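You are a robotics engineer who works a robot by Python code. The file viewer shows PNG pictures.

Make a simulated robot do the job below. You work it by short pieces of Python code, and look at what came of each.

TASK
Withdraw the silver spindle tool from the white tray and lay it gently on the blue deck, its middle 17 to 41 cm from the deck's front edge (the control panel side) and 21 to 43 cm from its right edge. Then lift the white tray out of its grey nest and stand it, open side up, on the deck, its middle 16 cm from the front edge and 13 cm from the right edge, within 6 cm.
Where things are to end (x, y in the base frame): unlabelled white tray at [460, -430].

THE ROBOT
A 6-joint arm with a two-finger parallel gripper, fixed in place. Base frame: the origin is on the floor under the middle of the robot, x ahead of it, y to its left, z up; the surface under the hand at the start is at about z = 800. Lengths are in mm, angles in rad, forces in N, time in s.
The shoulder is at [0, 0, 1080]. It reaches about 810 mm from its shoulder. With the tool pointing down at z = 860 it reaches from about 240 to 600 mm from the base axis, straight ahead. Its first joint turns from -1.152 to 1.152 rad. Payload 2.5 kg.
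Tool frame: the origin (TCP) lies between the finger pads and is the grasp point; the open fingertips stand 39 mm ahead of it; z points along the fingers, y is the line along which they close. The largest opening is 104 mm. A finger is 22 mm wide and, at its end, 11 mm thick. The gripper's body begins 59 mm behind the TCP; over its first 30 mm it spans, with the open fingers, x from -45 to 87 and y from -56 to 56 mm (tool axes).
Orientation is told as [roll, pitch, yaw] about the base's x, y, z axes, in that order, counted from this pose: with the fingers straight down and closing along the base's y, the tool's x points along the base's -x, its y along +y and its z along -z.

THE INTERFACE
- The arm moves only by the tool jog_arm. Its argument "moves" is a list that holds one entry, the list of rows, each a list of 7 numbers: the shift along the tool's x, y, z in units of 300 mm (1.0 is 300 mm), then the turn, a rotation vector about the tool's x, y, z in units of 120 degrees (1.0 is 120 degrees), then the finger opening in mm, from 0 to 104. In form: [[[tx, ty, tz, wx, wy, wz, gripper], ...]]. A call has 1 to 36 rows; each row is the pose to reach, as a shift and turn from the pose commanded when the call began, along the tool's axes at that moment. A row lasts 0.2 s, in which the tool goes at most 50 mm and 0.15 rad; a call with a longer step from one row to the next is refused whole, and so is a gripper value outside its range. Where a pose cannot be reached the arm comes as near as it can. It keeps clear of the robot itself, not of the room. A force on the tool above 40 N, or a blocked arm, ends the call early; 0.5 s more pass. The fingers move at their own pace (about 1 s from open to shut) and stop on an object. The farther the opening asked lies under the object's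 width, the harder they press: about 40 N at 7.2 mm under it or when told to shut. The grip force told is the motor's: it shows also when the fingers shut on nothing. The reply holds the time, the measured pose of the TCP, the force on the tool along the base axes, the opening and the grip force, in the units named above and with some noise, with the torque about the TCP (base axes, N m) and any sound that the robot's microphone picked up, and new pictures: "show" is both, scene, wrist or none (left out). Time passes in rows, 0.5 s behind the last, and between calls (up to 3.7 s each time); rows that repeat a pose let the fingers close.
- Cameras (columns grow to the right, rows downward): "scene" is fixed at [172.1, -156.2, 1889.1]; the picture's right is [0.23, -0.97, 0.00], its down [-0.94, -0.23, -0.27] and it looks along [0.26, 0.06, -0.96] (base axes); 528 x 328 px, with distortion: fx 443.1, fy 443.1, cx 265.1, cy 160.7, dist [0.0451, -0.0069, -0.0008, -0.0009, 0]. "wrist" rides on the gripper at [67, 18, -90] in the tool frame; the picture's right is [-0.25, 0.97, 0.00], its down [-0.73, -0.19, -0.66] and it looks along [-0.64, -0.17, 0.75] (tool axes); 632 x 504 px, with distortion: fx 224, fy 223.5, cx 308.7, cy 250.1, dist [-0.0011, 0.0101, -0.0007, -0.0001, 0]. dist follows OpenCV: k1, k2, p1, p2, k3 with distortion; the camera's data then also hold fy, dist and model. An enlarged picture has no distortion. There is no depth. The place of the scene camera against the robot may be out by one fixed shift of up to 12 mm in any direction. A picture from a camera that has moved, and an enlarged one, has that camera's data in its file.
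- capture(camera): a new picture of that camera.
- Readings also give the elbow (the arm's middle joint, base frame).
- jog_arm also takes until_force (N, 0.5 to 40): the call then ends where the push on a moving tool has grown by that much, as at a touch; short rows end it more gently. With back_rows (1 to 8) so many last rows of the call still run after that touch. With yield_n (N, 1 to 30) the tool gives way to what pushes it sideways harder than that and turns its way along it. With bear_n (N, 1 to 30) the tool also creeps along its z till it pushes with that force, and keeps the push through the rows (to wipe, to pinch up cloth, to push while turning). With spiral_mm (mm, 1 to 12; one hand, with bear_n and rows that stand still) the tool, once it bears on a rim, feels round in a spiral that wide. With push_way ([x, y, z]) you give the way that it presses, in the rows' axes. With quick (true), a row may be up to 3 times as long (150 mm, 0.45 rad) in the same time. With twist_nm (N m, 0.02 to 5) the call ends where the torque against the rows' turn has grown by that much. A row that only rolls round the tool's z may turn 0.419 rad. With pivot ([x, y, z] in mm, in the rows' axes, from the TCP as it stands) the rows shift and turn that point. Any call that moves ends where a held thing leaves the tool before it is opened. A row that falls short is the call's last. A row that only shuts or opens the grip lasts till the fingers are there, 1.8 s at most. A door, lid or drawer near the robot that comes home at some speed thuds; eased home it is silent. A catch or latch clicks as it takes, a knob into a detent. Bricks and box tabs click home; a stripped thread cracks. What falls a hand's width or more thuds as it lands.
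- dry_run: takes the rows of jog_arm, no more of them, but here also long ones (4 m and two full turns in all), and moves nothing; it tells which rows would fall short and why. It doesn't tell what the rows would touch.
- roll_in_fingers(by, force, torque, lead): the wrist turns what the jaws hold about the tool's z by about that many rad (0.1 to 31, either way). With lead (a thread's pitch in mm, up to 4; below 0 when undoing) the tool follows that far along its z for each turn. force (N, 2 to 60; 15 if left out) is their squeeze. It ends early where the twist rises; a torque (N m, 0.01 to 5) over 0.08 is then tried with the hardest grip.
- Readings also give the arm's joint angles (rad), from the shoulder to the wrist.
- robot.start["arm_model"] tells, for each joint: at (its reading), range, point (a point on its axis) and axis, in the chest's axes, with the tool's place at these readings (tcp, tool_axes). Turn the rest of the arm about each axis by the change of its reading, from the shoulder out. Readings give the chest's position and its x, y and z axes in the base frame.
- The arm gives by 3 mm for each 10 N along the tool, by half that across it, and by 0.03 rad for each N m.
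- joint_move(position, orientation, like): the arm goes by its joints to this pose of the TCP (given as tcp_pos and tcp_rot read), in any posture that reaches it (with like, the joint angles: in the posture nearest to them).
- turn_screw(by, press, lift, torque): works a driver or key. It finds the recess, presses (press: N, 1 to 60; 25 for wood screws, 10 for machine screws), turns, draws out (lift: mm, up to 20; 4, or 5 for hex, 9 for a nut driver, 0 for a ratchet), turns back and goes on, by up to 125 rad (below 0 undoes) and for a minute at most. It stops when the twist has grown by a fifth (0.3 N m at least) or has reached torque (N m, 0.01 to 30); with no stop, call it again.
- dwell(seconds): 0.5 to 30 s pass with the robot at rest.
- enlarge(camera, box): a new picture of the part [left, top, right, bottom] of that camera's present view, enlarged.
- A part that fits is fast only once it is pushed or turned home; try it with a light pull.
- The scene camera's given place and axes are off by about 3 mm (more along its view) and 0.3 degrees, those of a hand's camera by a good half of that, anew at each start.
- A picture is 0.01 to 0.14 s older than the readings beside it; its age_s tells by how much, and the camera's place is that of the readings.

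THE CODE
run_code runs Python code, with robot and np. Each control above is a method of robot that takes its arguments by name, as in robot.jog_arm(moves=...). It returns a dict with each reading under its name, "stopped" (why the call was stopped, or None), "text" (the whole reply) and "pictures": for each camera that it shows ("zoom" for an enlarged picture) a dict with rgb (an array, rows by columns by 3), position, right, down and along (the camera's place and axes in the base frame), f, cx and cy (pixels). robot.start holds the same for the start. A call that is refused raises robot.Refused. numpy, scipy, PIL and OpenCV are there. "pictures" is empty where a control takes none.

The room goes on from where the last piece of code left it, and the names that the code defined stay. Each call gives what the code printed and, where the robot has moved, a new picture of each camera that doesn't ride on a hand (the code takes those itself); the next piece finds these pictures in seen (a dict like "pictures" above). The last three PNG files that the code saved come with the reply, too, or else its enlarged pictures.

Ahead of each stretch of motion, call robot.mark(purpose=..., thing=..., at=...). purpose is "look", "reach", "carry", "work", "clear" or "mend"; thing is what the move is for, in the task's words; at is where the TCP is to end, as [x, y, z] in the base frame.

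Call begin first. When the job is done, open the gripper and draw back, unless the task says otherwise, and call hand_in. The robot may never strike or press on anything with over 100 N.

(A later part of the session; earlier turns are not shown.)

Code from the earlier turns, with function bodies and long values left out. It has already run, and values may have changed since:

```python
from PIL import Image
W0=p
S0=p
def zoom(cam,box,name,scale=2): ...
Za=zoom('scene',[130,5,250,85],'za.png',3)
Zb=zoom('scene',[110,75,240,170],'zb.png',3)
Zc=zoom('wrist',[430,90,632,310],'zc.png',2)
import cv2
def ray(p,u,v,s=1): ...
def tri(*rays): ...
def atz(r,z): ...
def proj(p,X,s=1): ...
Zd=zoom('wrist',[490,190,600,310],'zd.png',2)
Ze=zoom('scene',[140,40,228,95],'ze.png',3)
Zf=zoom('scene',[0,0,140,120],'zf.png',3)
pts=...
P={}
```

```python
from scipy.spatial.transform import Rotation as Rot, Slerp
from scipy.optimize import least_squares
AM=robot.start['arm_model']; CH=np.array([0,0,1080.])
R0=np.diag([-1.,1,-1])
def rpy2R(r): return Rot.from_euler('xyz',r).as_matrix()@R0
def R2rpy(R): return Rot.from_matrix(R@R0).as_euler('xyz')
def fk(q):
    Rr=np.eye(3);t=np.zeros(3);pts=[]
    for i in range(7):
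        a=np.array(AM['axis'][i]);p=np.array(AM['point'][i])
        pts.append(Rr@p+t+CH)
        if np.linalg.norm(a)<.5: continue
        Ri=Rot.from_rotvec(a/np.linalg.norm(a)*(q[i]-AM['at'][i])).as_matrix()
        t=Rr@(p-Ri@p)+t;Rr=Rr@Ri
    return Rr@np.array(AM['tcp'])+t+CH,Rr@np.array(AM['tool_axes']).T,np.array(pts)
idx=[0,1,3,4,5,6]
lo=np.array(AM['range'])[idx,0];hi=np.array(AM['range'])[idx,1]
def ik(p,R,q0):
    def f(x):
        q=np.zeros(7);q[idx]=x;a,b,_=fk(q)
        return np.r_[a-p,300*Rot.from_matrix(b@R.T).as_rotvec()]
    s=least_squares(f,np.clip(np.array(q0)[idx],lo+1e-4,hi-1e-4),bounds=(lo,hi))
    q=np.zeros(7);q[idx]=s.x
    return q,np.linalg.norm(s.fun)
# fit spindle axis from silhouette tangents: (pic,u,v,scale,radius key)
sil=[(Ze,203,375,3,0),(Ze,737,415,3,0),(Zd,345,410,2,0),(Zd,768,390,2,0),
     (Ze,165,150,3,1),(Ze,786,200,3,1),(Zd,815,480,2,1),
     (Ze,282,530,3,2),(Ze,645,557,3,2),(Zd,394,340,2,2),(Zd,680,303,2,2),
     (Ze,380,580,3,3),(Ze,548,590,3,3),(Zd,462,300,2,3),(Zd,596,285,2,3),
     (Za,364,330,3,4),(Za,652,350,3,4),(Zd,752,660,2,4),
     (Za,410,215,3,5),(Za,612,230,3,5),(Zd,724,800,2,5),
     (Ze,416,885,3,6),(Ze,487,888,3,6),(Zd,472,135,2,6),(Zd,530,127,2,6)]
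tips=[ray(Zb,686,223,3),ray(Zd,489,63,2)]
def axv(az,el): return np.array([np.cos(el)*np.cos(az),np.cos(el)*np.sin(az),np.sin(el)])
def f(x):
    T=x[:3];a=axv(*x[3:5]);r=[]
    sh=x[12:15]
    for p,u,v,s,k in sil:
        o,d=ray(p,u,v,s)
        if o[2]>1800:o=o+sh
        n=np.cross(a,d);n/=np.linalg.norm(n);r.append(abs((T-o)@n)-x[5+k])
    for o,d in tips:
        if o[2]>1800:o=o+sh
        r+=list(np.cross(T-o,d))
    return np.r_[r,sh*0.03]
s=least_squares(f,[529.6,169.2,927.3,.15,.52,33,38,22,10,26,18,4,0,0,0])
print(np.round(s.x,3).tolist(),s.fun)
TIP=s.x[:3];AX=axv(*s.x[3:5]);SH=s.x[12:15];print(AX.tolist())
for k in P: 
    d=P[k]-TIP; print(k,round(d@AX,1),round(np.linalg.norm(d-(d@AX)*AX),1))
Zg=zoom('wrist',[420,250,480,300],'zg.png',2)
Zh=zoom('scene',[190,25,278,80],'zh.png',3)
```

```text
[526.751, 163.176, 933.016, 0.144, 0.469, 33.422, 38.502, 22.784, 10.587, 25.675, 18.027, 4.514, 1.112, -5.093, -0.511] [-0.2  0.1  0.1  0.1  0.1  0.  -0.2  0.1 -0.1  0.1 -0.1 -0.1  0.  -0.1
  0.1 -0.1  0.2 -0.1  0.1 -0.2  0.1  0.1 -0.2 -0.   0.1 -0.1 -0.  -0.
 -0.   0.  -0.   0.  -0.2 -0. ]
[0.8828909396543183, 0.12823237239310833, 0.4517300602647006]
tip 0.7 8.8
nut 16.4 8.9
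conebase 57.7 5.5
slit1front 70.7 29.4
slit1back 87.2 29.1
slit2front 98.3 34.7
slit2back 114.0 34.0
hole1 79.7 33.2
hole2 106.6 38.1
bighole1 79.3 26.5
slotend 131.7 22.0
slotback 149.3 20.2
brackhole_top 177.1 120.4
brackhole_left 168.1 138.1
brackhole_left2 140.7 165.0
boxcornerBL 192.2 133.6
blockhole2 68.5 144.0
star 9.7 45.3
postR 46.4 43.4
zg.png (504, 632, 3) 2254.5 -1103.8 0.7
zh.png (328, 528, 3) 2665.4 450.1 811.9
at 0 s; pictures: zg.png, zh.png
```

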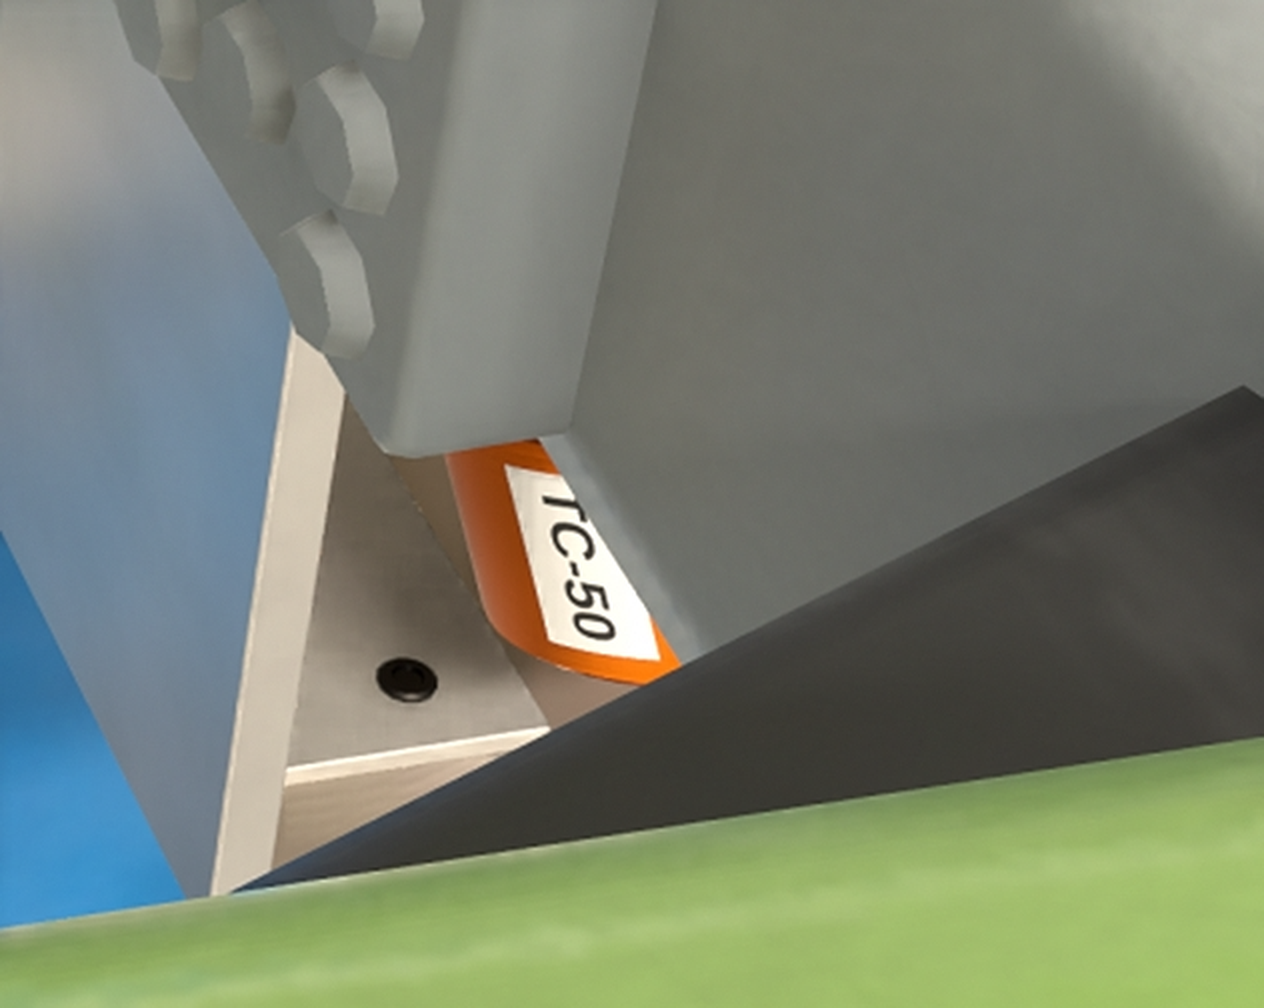

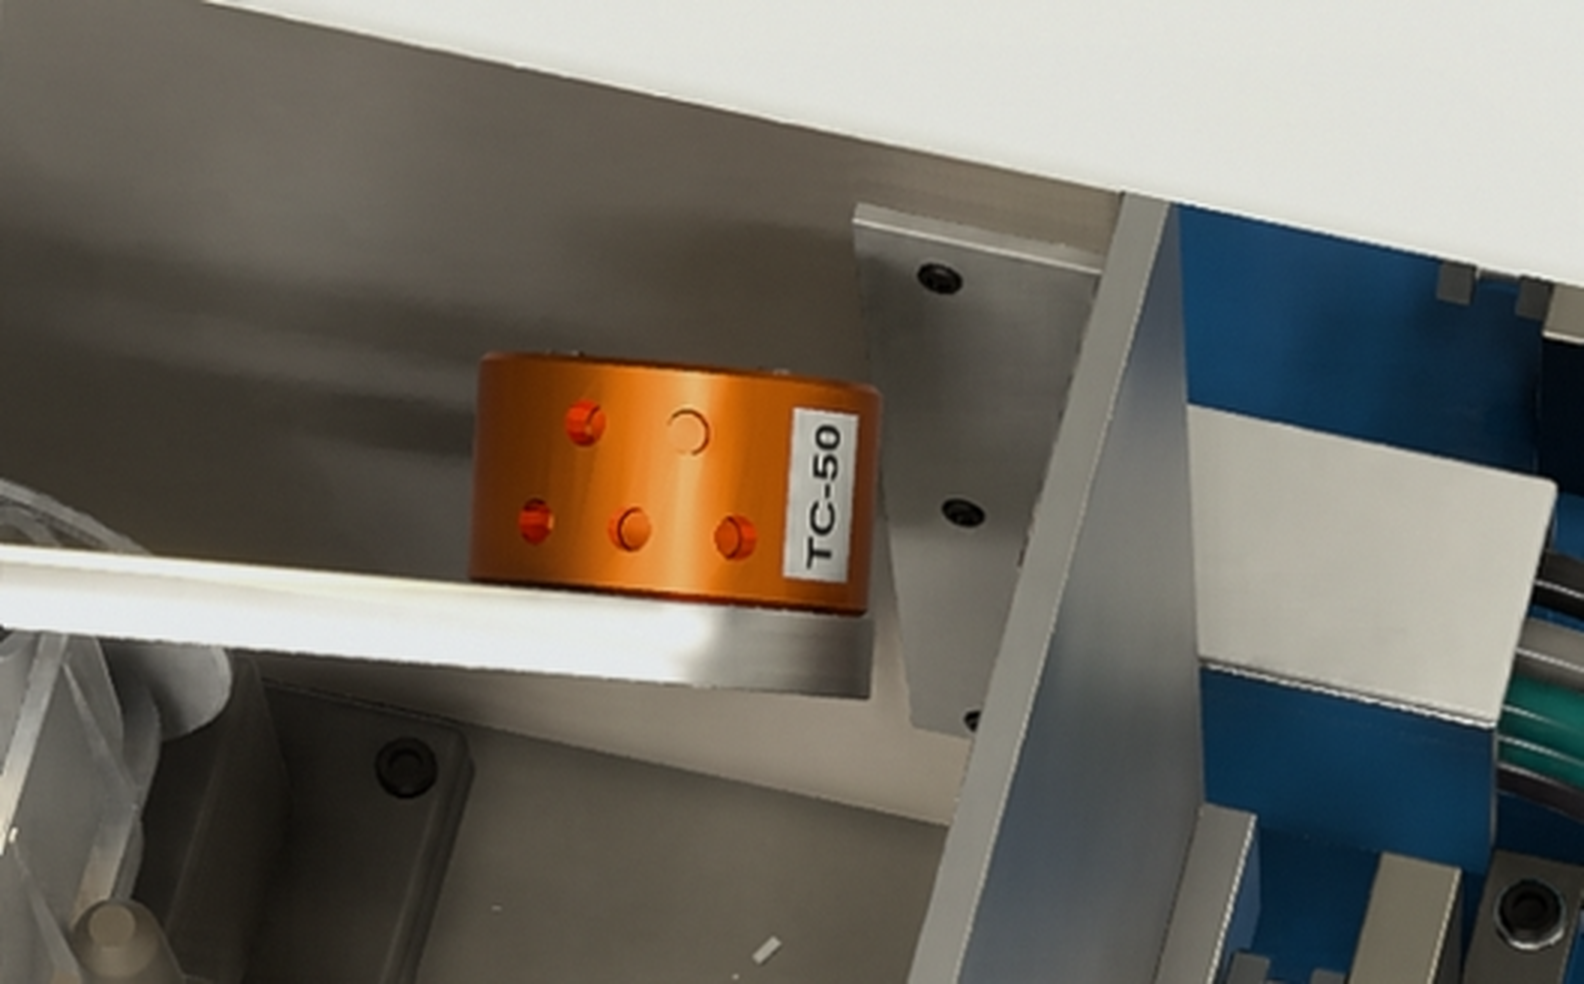

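```python
np.set_printoptions(precision=3,suppress=True)
def rs(p,u,v,s):
    o,d=ray(p,u,v,s); return (o+SH if o[2]>1800 else o),d
for n,a,b in [('lab1',(Zh,859,415,3),(Zg,548,640,2)),('lab2',(Zh,794,407,3),(Zg,660,660,2)),('lab3',(Zh,847,583,3),(Zg,505,465,2)),('scr',(Zh,940,278,3),(Zg,407,680,2)),('br',(Zh,853,220,3),(Zg,548,727,2))]:
    X,e=tri(rs(*a),rs(*b));print(n,X,e,(X-TIP)@AX)
sil2=[(Zh,473,470,3),(Zh,876,490,3),(Zg,466,535,2)]
def f(x):
    r=[(x[:3]-TIP)@AX-92.7]
    for p,u,v,s in sil2:
        o,d=rs(p,u,v,s);n=np.cross(AX,d);n/=np.linalg.norm(n);r.append(abs((x[:3]-o)@n)-x[3])
    return r
s=least_squares(f,[630,40,975,25]);print(s.x);OC=s.x[:3]
PC=TIP+92.7*AX;U=OC-PC;print(PC,np.linalg.norm(U));U/=np.linalg.norm(U);print(U)
ZT=np.cross(AX,U);print('z',ZT)
q0=np.array(robot.start['joint angles']);p0=np.array(robot.start['tcp_pos']);Rs=rpy2R(robot.start['tcp_rot'])
G=PC+55*U
for sg in (1,-1):
    Rg=np.c_[sg*U,np.cross(ZT,sg*U),ZT];print('sg',sg,R2rpy(Rg))
    q=q0.copy();sl=Slerp([0,1],Rot.from_matrix([Rs,Rg]))
    pre=G-150*ZT
    for t in np.linspace(0,1,6):
        q,e=ik(p0+(pre-p0)*t,sl(t).as_matrix(),q);print(q,round(e,1),fk(q)[2][[3,4,5]].round().tolist())
    q,e=ik(G,Rg,q);print('G',q,e,fk(q)[2][[3,4,5]].round().tolist())
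    q,e=ik(G+[0,0,80],Rg,q);print('up',q,e)
    Rp=rpy2R([0,0,sg*np.pi/2])
    q,e=ik([560,-220,1060],Rp,q);print('over',q,e)
    q,e=ik([540,-240,835],Rp,q);print('pl',q,e,fk(q)[2][[3,4,5]].round().tolist())
```

```text
lab1 [653.119  17.421 995.79 ] [0.23 0.23] 121.23581386911923
lab2 [ 647.795   23.734 1004.252] [0.152 0.152] 121.1672568459866
lab3 [634.697  14.739 987.205] [0.224 0.224] 100.74979796495495
scr [686.671  16.65  973.311] [0.163 0.163] 140.605562934774
br [687.286  27.771 981.931] [0.13 0.13] 146.4688251510006
[627.923  37.165 976.259  25.24 ]
[608.595 175.063 974.891] 139.25235999084597
[ 0.139 -0.99   0.01 ]
z [ 0.449  0.054 -0.892]
sg 1 [-0.469  0.01   1.71 ]
[ 0.547  0.175  0.     1.414 -0.602  1.887 -1.147] 0.0 [[72.0, -44.0, 1400.0], [146.0, -89.0, 1426.0], [303.0, -185.0, 1423.0]]
[ 0.327  0.165  0.     1.509 -0.514  1.634 -1.146] 0.0 [[77.0, -26.0, 1401.0], [161.0, -55.0, 1419.0], [334.0, -113.0, 1400.0]]
[ 0.134  0.207  0.     1.543 -0.46   1.411 -1.193] 0.0 [[94.0, -13.0, 1397.0], [183.0, -25.0, 1409.0], [362.0, -49.0, 1376.0]]
[-0.02   0.292  0.     1.521 -0.421  1.217 -1.295] 0.0 [[121.0, 2.0, 1388.0], [212.0, 4.0, 1394.0], [390.0, 8.0, 1350.0]]
[-0.136  0.412  0.     1.44  -0.378  1.06  -1.466] 0.0 [[156.0, 21.0, 1372.0], [245.0, 34.0, 1374.0], [420.0, 58.0, 1323.0]]
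[-0.219  0.564  0.     1.289 -0.316  0.96  -1.717] 0.0 [[195.0, 43.0, 1344.0], [283.0, 63.0, 1346.0], [455.0, 101.0, 1295.0]]
G [-0.206  0.924  0.     1.107 -0.259  0.749 -1.658] 1.903253704924687e-12 [[274.0, 57.0, 1257.0], [362.0, 76.0, 1243.0], [523.0, 109.0, 1161.0]]
up [-0.206  0.846  0.     0.963 -0.322  1.013 -1.753] 3.2923710044074213e-13
over [ 0.374  1.181  0.     0.183 -0.749  2.155 -2.694] 23.167623945986037
pl [ 0.418  1.38   0.     0.561 -0.407  1.422 -2.396] 1.1195117249423062e-11 [[301.0, -134.0, 1116.0], [384.0, -170.0, 1110.0], [540.0, -240.0, 1044.0]]
sg -1 [ 0.469 -0.01  -1.432]
[ 0.547  0.175  0.     1.414 -0.602  1.887 -1.147] 0.0 [[72.0, -44.0, 1400.0], [146.0, -89.0, 1426.0], [303.0, -185.0, 1423.0]]
[ 0.391  0.199  0.     1.463 -0.434  1.721 -0.646] 0.0 [[85.0, -35.0, 1398.0], [167.0, -69.0, 1417.0], [336.0, -139.0, 1401.0]]
[ 0.235  0.241  0.     1.495 -0.287  1.504 -0.144] 0.0 [[103.0, -25.0, 1394.0], [190.0, -45.0, 1407.0], [366.0, -88.0, 1376.0]]
[ 0.078  0.31   0.     1.492 -0.196  1.271  0.361] 0.0 [[126.0, -10.0, 1386.0], [216.0, -17.0, 1393.0], [395.0, -31.0, 1351.0]]
[-0.076  0.414  0.     1.434 -0.197  1.07   0.883] 0.0 [[158.0, 12.0, 1371.0], [248.0, 19.0, 1374.0], [424.0, 32.0, 1323.0]]
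[-0.218  0.564  0.     1.289 -0.315  0.96   1.424] 0.0 [[195.0, 43.0, 1344.0], [283.0, 63.0, 1346.0], [455.0, 101.0, 1295.0]]
G [-0.206  0.925  0.     1.106 -0.259  0.749  1.483] 8.290863097741003e-13 [[274.0, 57.0, 1257.0], [362.0, 76.0, 1243.0], [523.0, 109.0, 1161.0]]
up [-0.206  0.846  0.     0.962 -0.322  1.013  1.388] 3.138430061813732e-13
over [ 0.374  1.181  0.     0.183 -0.749  2.154  0.447] 23.2584991092004
pl [ 0.418  1.381  0.     0.558 -0.407  1.423  0.745] 1.0502166790910747e-11 [[301.0, -134.0, 1115.0], [384.0, -170.0, 1110.0], [540.0, -240.0, 1044.0]]
at 0 s; pictures: none, as the robot has not moved
```

```python
np.set_printoptions(precision=1,suppress=True)
for uv in [(1030,648),(930,720),(565,0),(360,0),(840,984),(620,170)]:
    print(uv,[(atz(rs(Zf,*uv,3),z).round().tolist(),proj(W0,atz(rs(Zf,*uv,3),z)).round().tolist()) for z in (1000,1100,1200,1300)])
Zi=zoom('scene',[235,30,345,170],'zi.png',3)
Zj=zoom('scene',[330,50,500,300],'zj.png',3)
Zk=zoom('scene',[0,0,140,230],'zk.png',3)
for n,uv in dict(lockFR=(828,480),lockBR=(858,335),cable=(935,255),cable2=(935,170),cubeFL=(1178,342),cubeFR=(1335,372),deckR1=(1340,400),deckR2=(1292,740),deckF1=(1262,802),deckF2=(890,715),deckF3=(330,580)).items():
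    print(n,atz(rs(S0,*uv,3),800))
```

```text
(1030, 648) [([517.0, 249.0, 1000.0], [635.0, 198.0]), ([478.0, 203.0, 1100.0], [724.0, 221.0]), ([439.0, 156.0, 1200.0], [1018.0, 282.0]), ([401.0, 110.0, 1300.0], [10397.0, 2307.0])]
(930, 720) [([491.0, 268.0, 1000.0], [670.0, 177.0]), ([455.0, 219.0, 1100.0], [785.0, 195.0]), ([419.0, 171.0, 1200.0], [1251.0, 248.0]), ([383.0, 123.0, 1300.0], [34772.0, 5495.0])]
(565, 0) [([674.0, 438.0, 1000.0], [725.0, 251.0]), ([618.0, 371.0, 1100.0], [834.0, 284.0]), ([562.0, 303.0, 1200.0], [1176.0, 375.0]), ([505.0, 236.0, 1300.0], [5170.0, 1470.0])]
(360, 0) [([661.0, 494.0, 1000.0], [797.0, 238.0]), ([606.0, 420.0, 1100.0], [956.0, 271.0]), ([551.0, 346.0, 1200.0], [1539.0, 381.0]), ([496.0, 273.0, 1300.0], [11088.0, 2476.0])]
(840, 984) [([415.0, 266.0, 1000.0], [735.0, 109.0]), ([388.0, 218.0, 1100.0], [940.0, 99.0]), ([361.0, 170.0, 1200.0], [2441.0, -7.0]), ([333.0, 122.0, 1300.0], [6670299.0, 266539.0])]
(620, 170) [([627.0, 404.0, 1000.0], [723.0, 234.0]), ([576.0, 341.0, 1100.0], [840.0, 264.0]), ([525.0, 277.0, 1200.0], [1234.0, 352.0]), ([474.0, 213.0, 1300.0], [7646.0, 1903.0])]
zi.png (328, 528, 3) 1044.1 205.3 306.4
zj.png (328, 528, 3) 584.5 172.1 145.3
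zk.png (328, 528, 3) 638.2 388.3 229.0
lockFR [ 475.2 -116.4  800. ]
lockBR [ 609.7 -111.9  800. ]
cable [ 699.9 -161.7  800. ]
cable2 [ 781.7 -144.3  800. ]
cubeFL [ 668.1 -384.7  800. ]
cubeFR [ 671.7 -520.1  800. ]
deckR1 [ 647.2 -527.6  800. ]
deckR2 [ 351.3 -527.2  800. ]
deckF1 [ 297.6 -510.7  800. ]
deckF2 [ 294.5 -210.2  800. ]
deckF3 [294.9 264.9 800. ]
at 0 s; pictures: zi.png, zj.png, zk.png
```

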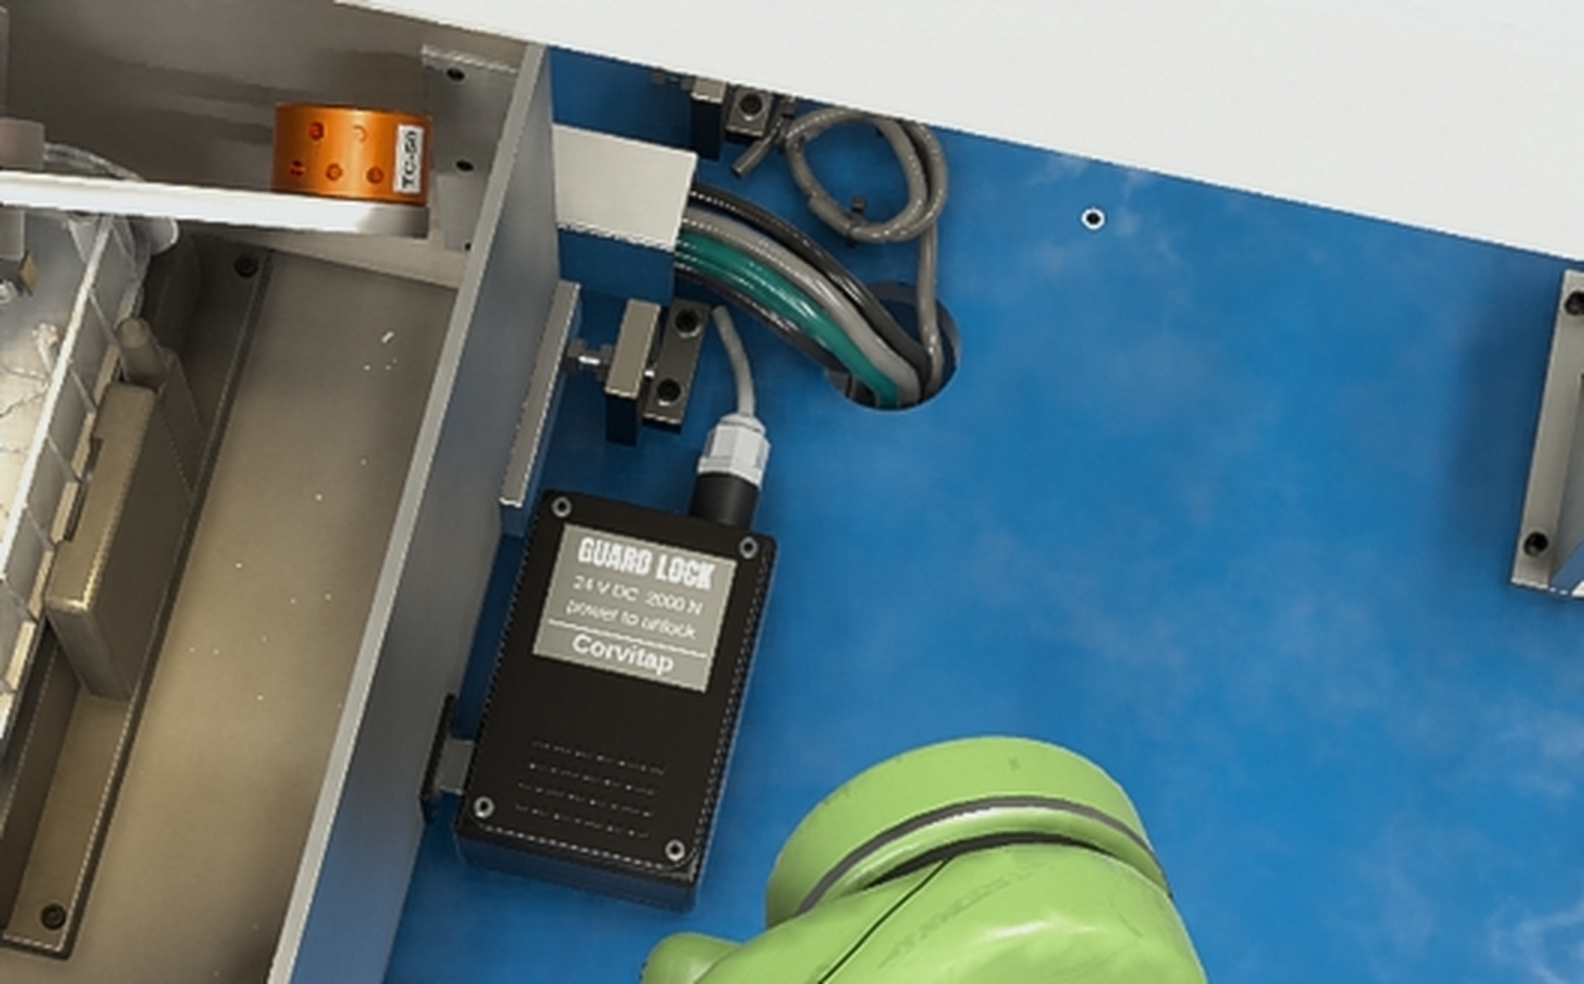

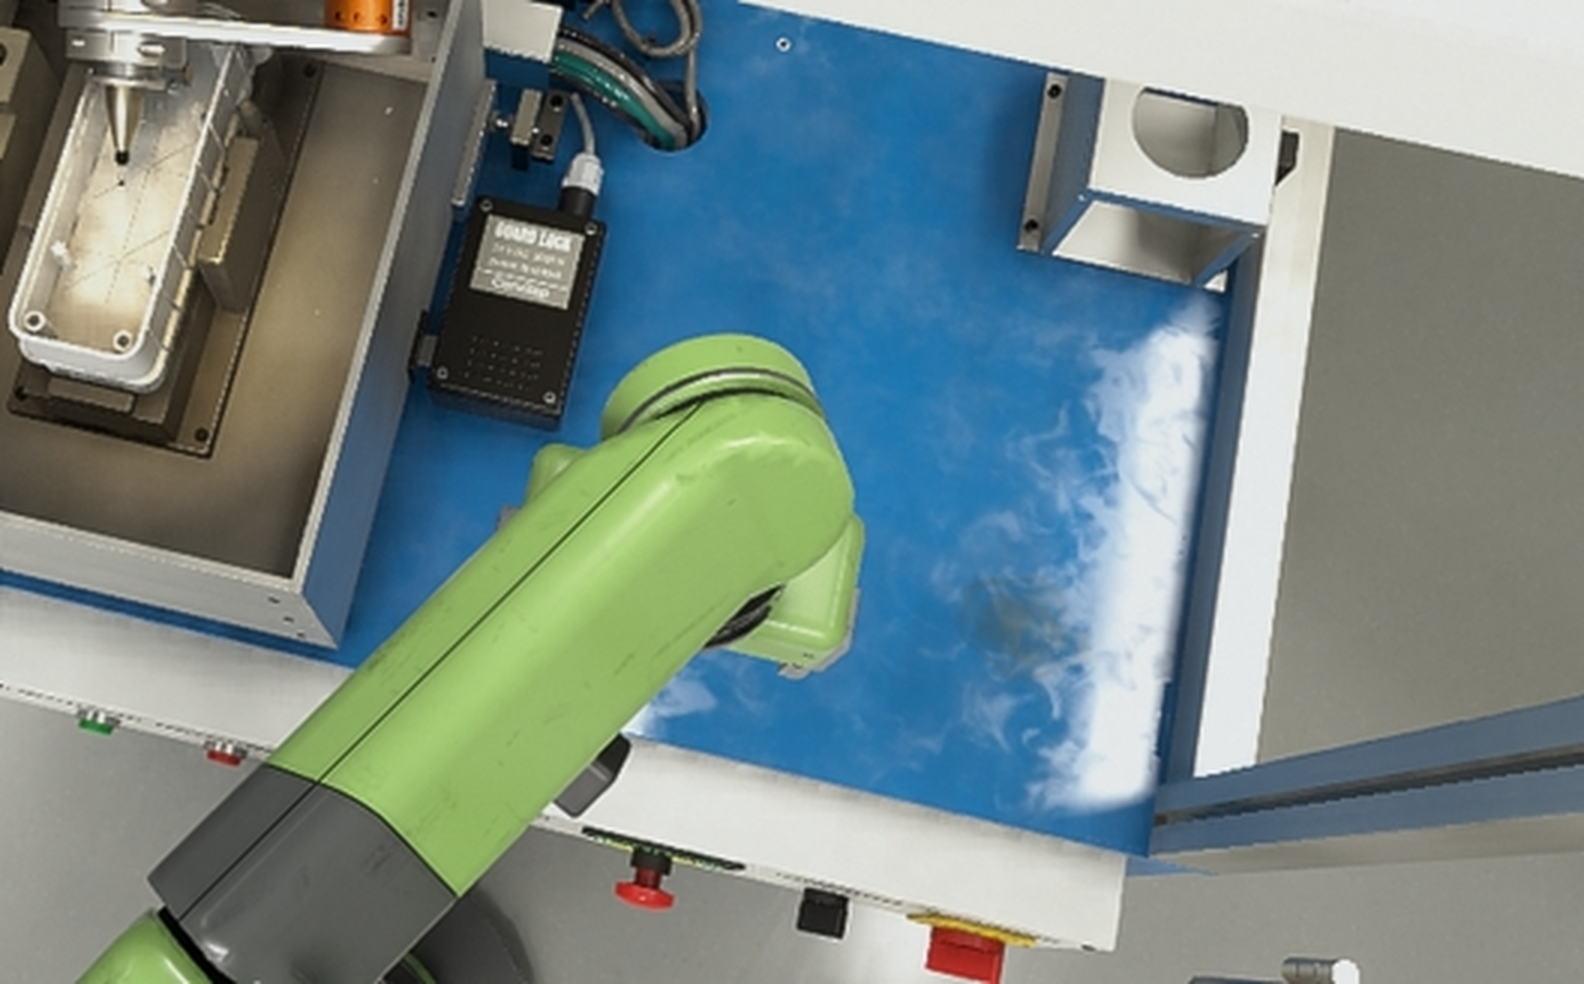

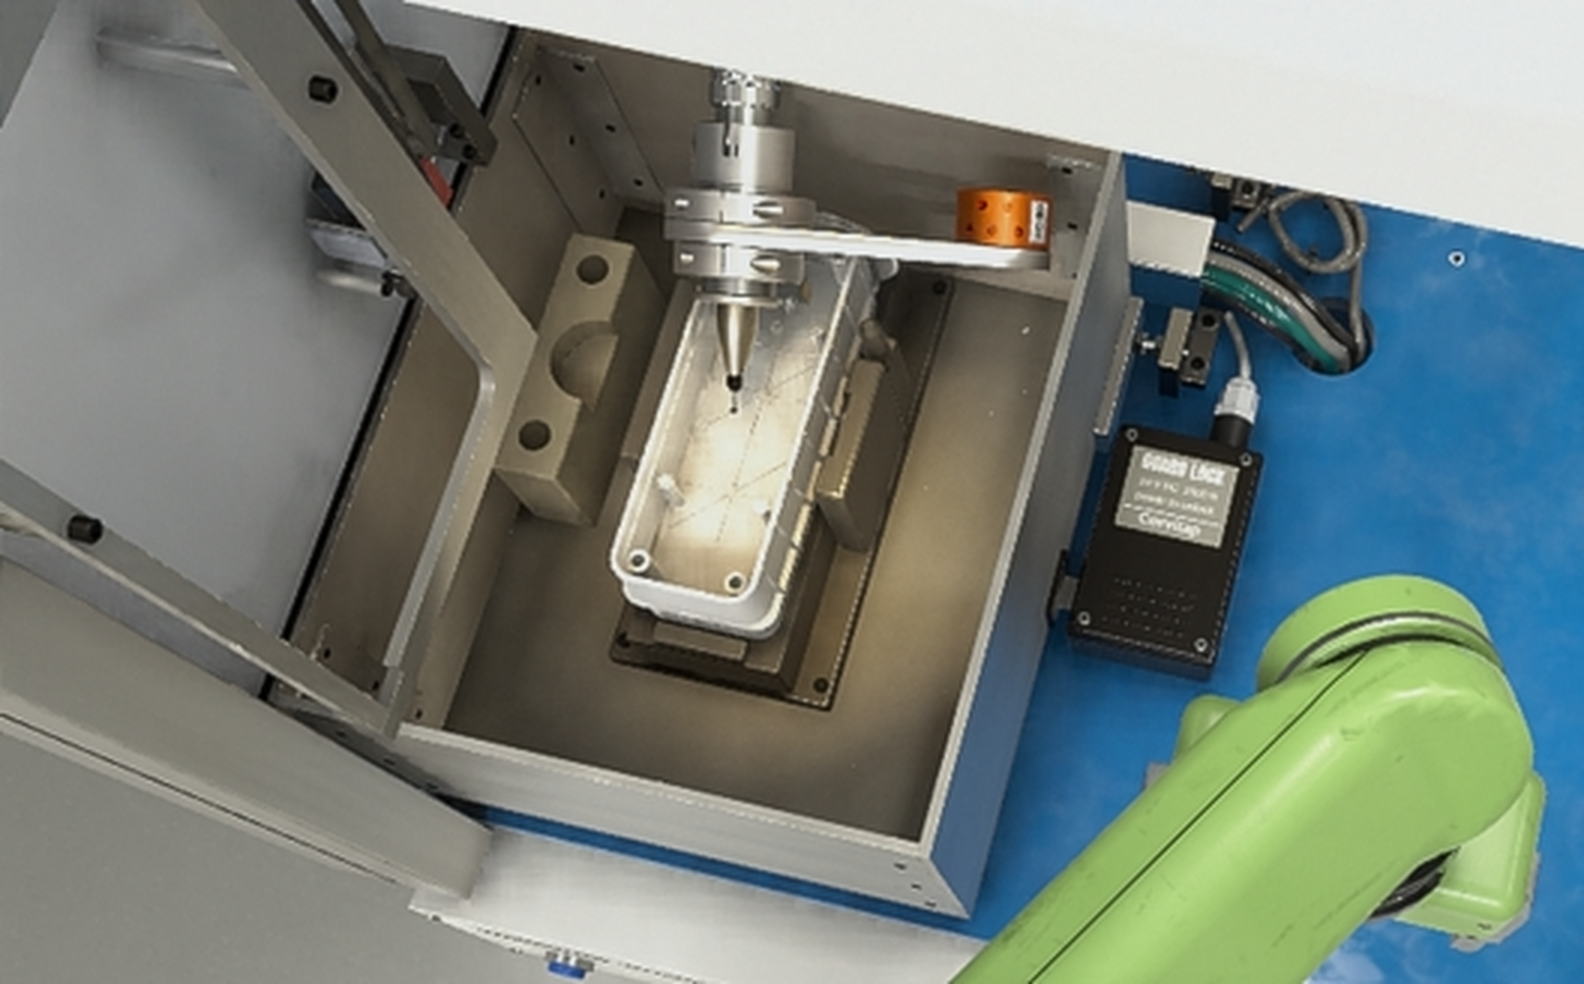

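```python
from scipy.interpolate import CubicSpline, PchipInterpolator
from scipy.spatial.transform import RotationSpline
cmd={'p':p0.copy(),'R':Rs.copy(),'g':104.}
last=robot.start
def rows_of(poses):
    out=[]
    for p,R,g in poses:
        t=cmd['R'].T@(np.array(p)-cmd['p'])/300
        w=Rot.from_matrix(cmd['R'].T@R).as_rotvec()/np.radians(120)
        out.append([float(x) for x in (*t,*w,np.clip(g,0,104))])
    return out
def path(way,step=35,astep=.12,ease=True):
    way=[(cmd['p'],cmd['R'],cmd['g'])]+list(way)
    Pp=np.array([w[0] for w in way],float);Rr=Rot.from_matrix([w[1] for w in way]);g=[w[2] for w in way]
    d=np.maximum(np.linalg.norm(np.diff(Pp,axis=0),axis=1)/step,(Rr[:-1].inv()*Rr[1:]).magnitude()/astep)
    k=np.r_[0,np.cumsum(np.maximum(d,1e-3))]
    fp=PchipInterpolator(k,Pp);fr=PchipInterpolator(k,(Rr[0].inv()*Rr).as_rotvec())
    u=np.linspace(0,k[-1],600);rr=Rr[0]*Rot.from_rotvec(fr(u))
    c=np.r_[0,np.cumsum(np.maximum(np.linalg.norm(np.diff(fp(u),axis=0),axis=1)/step,(rr[:-1].inv()*rr[1:]).magnitude()/astep))]
    n=int(np.ceil(c[-1]+(1.6 if ease else 0)))
    v=np.ones(n)
    if ease:
        v=np.minimum(1,np.minimum(np.arange(1,n+1),np.arange(n,0,-1))*0.4)
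    uu=np.interp(np.cumsum(v)/v.sum()*c[-1],c,u)
    return [(fp(x),(Rr[0]*Rot.from_rotvec(fr(x))).as_matrix(),float(np.interp(x,k,g))) for x in uu]
def check(poses,show=3):
    q=np.array(last['joint angles'])
    for i,(p,R,g) in enumerate(poses):
        q,e=ik(p,R,q)
        if e>.5 or i%show==0 or i==len(poses)-1: print(i,p.round(),np.round(q,2).tolist(),round(e,1),'wrist',fk(q)[2][5].round())
    print(robot.dry_run(moves=[rows_of(poses)])['text'])
def go(poses,**kw):
    global last
    r=robot.jog_arm(moves=[rows_of(poses)],**kw);last=r
    if r['stopped']:
        cmd.update(p=np.array(r['tcp_pos']),R=rpy2R(r['tcp_rot']),g=poses[-1][2])
    else: cmd.update(p=np.array(poses[-1][0],float),R=poses[-1][1],g=poses[-1][2])
    print(r['text']);print('stopped',r['stopped'],'cmd',cmd['p'],np.round(R2rpy(cmd['R']),3).tolist())
    return r
def wcap(name):
    p=robot.capture(camera='wrist')['pictures']['wrist']
    Image.fromarray(p['rgb']).resize((1264,1008),Image.LANCZOS).save(name);return p
Rg=np.c_[U,np.cross(ZT,U),ZT]
sl=Slerp([0,1],Rot.from_matrix([Rs,Rg]))
mid=np.array([455,0,1175.])
ps=path([(mid,sl(.8).as_matrix(),50)],astep=.135)
check(ps)
robot.mark(purpose='reach',thing='silver spindle tool',at=(G-16*ZT).round().tolist())
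go(ps)
W1=wcap('w1.png')
```

```text
0 [ 309. -178. 1213.] [0.52, 0.17, 0.0, 1.43, -0.59, 1.86, -1.15] 0.0 wrist [ 306. -176. 1421.]
3 [ 346. -132. 1203.] [0.35, 0.15, 0.0, 1.5, -0.52, 1.66, -1.22] 0.0 wrist [ 325. -120. 1410.]
6 [ 386.  -84. 1193.] [0.19, 0.15, 0.0, 1.54, -0.46, 1.45, -1.33] 0.0 wrist [ 342.  -67. 1396.]
9 [ 426.  -36. 1183.] [0.06, 0.19, 0.0, 1.55, -0.4, 1.27, -1.49] 0.0 wrist [ 360.  -23. 1380.]
12 [ 455.    0. 1175.] [-0.01, 0.24, 0.0, 1.53, -0.34, 1.15, -1.65] 0.0 wrist [ 375.    4. 1368.]
every row is in reach
time_s: 3.4
tcp_pos: [454.7, 0.1, 1174.3]
tcp_rot: [-0.391, -0.057, 1.375]
ft_force: [0.4, 0.0, -0.1]
wrist_torque: [0.02, 0.0, 0.04]
opening: 48.8
grasp_force: 0.1
joint angles: [-0.014, 0.241, 0.0, 1.529, -0.346, 1.145, -1.649]
elbow: [105.6, 3.1, 1395.3]
joints allow a turn about the tool's z of: [4.538, -1.222]
chest position: [-0.6, -0.7, 1079.6]
chest axes: [[1.0, 0.0, 0.0], [0.0, 1.0, 0.0], [0.0, 0.0, 1.0]]
stopped None cmd [ 455.    0. 1175.] [-0.388, -0.059, 1.372]
at 3 s; pictures: scene, w1.png
```

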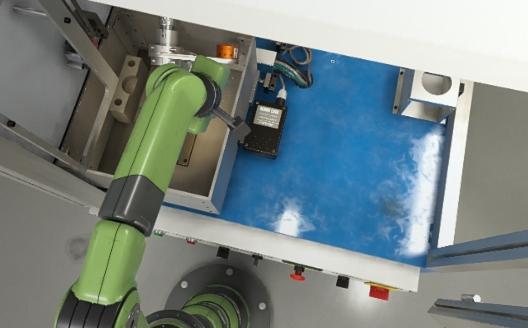

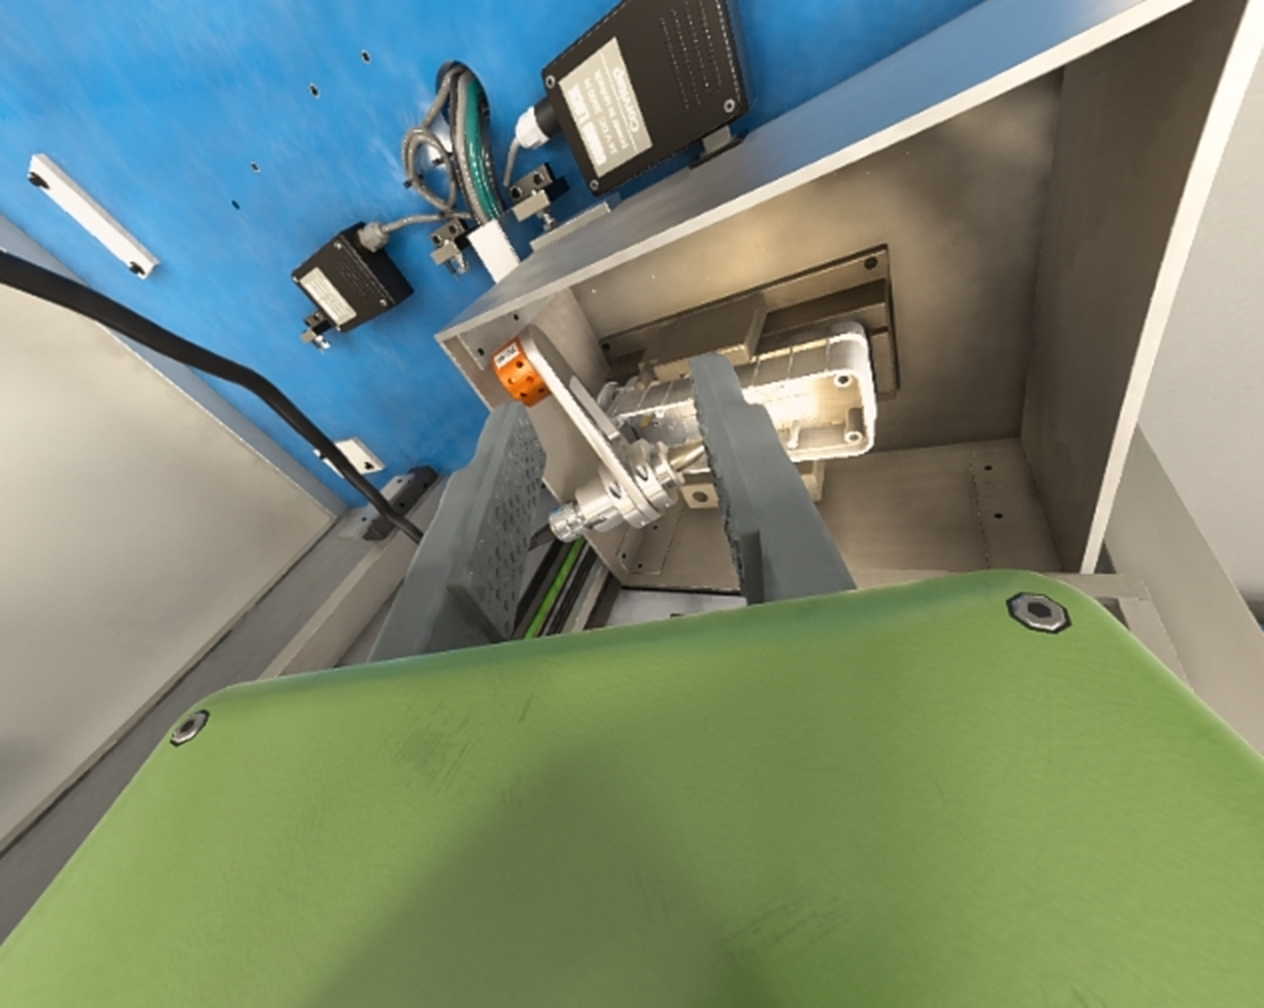

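```python
S1=seen['scene']
Y1=zoom('wrist',[230,150,380,290],'y1.png',2)
Y2=zoom('wrist',[0,90,300,330],'y2.png',2)
Y3=zoom('wrist',[400,200,632,380],'y3.png',2)
Y4=zoom('wrist',[290,115,460,250],'y4.jpg',2)
print(W1['position'])
```

```text
y1.png (504, 632, 3) 805.4 329.2 360.3
y2.png (504, 632, 3) 470.6 639.2 335.8
y3.png (504, 632, 3) 626.6 -248.0 140.3
y4.jpg (504, 632, 3) 833.6 69.5 503.5
[ 391.6  -60.2 1246.1]
at 3 s; pictures: y1.png, y2.png, y3.png
```

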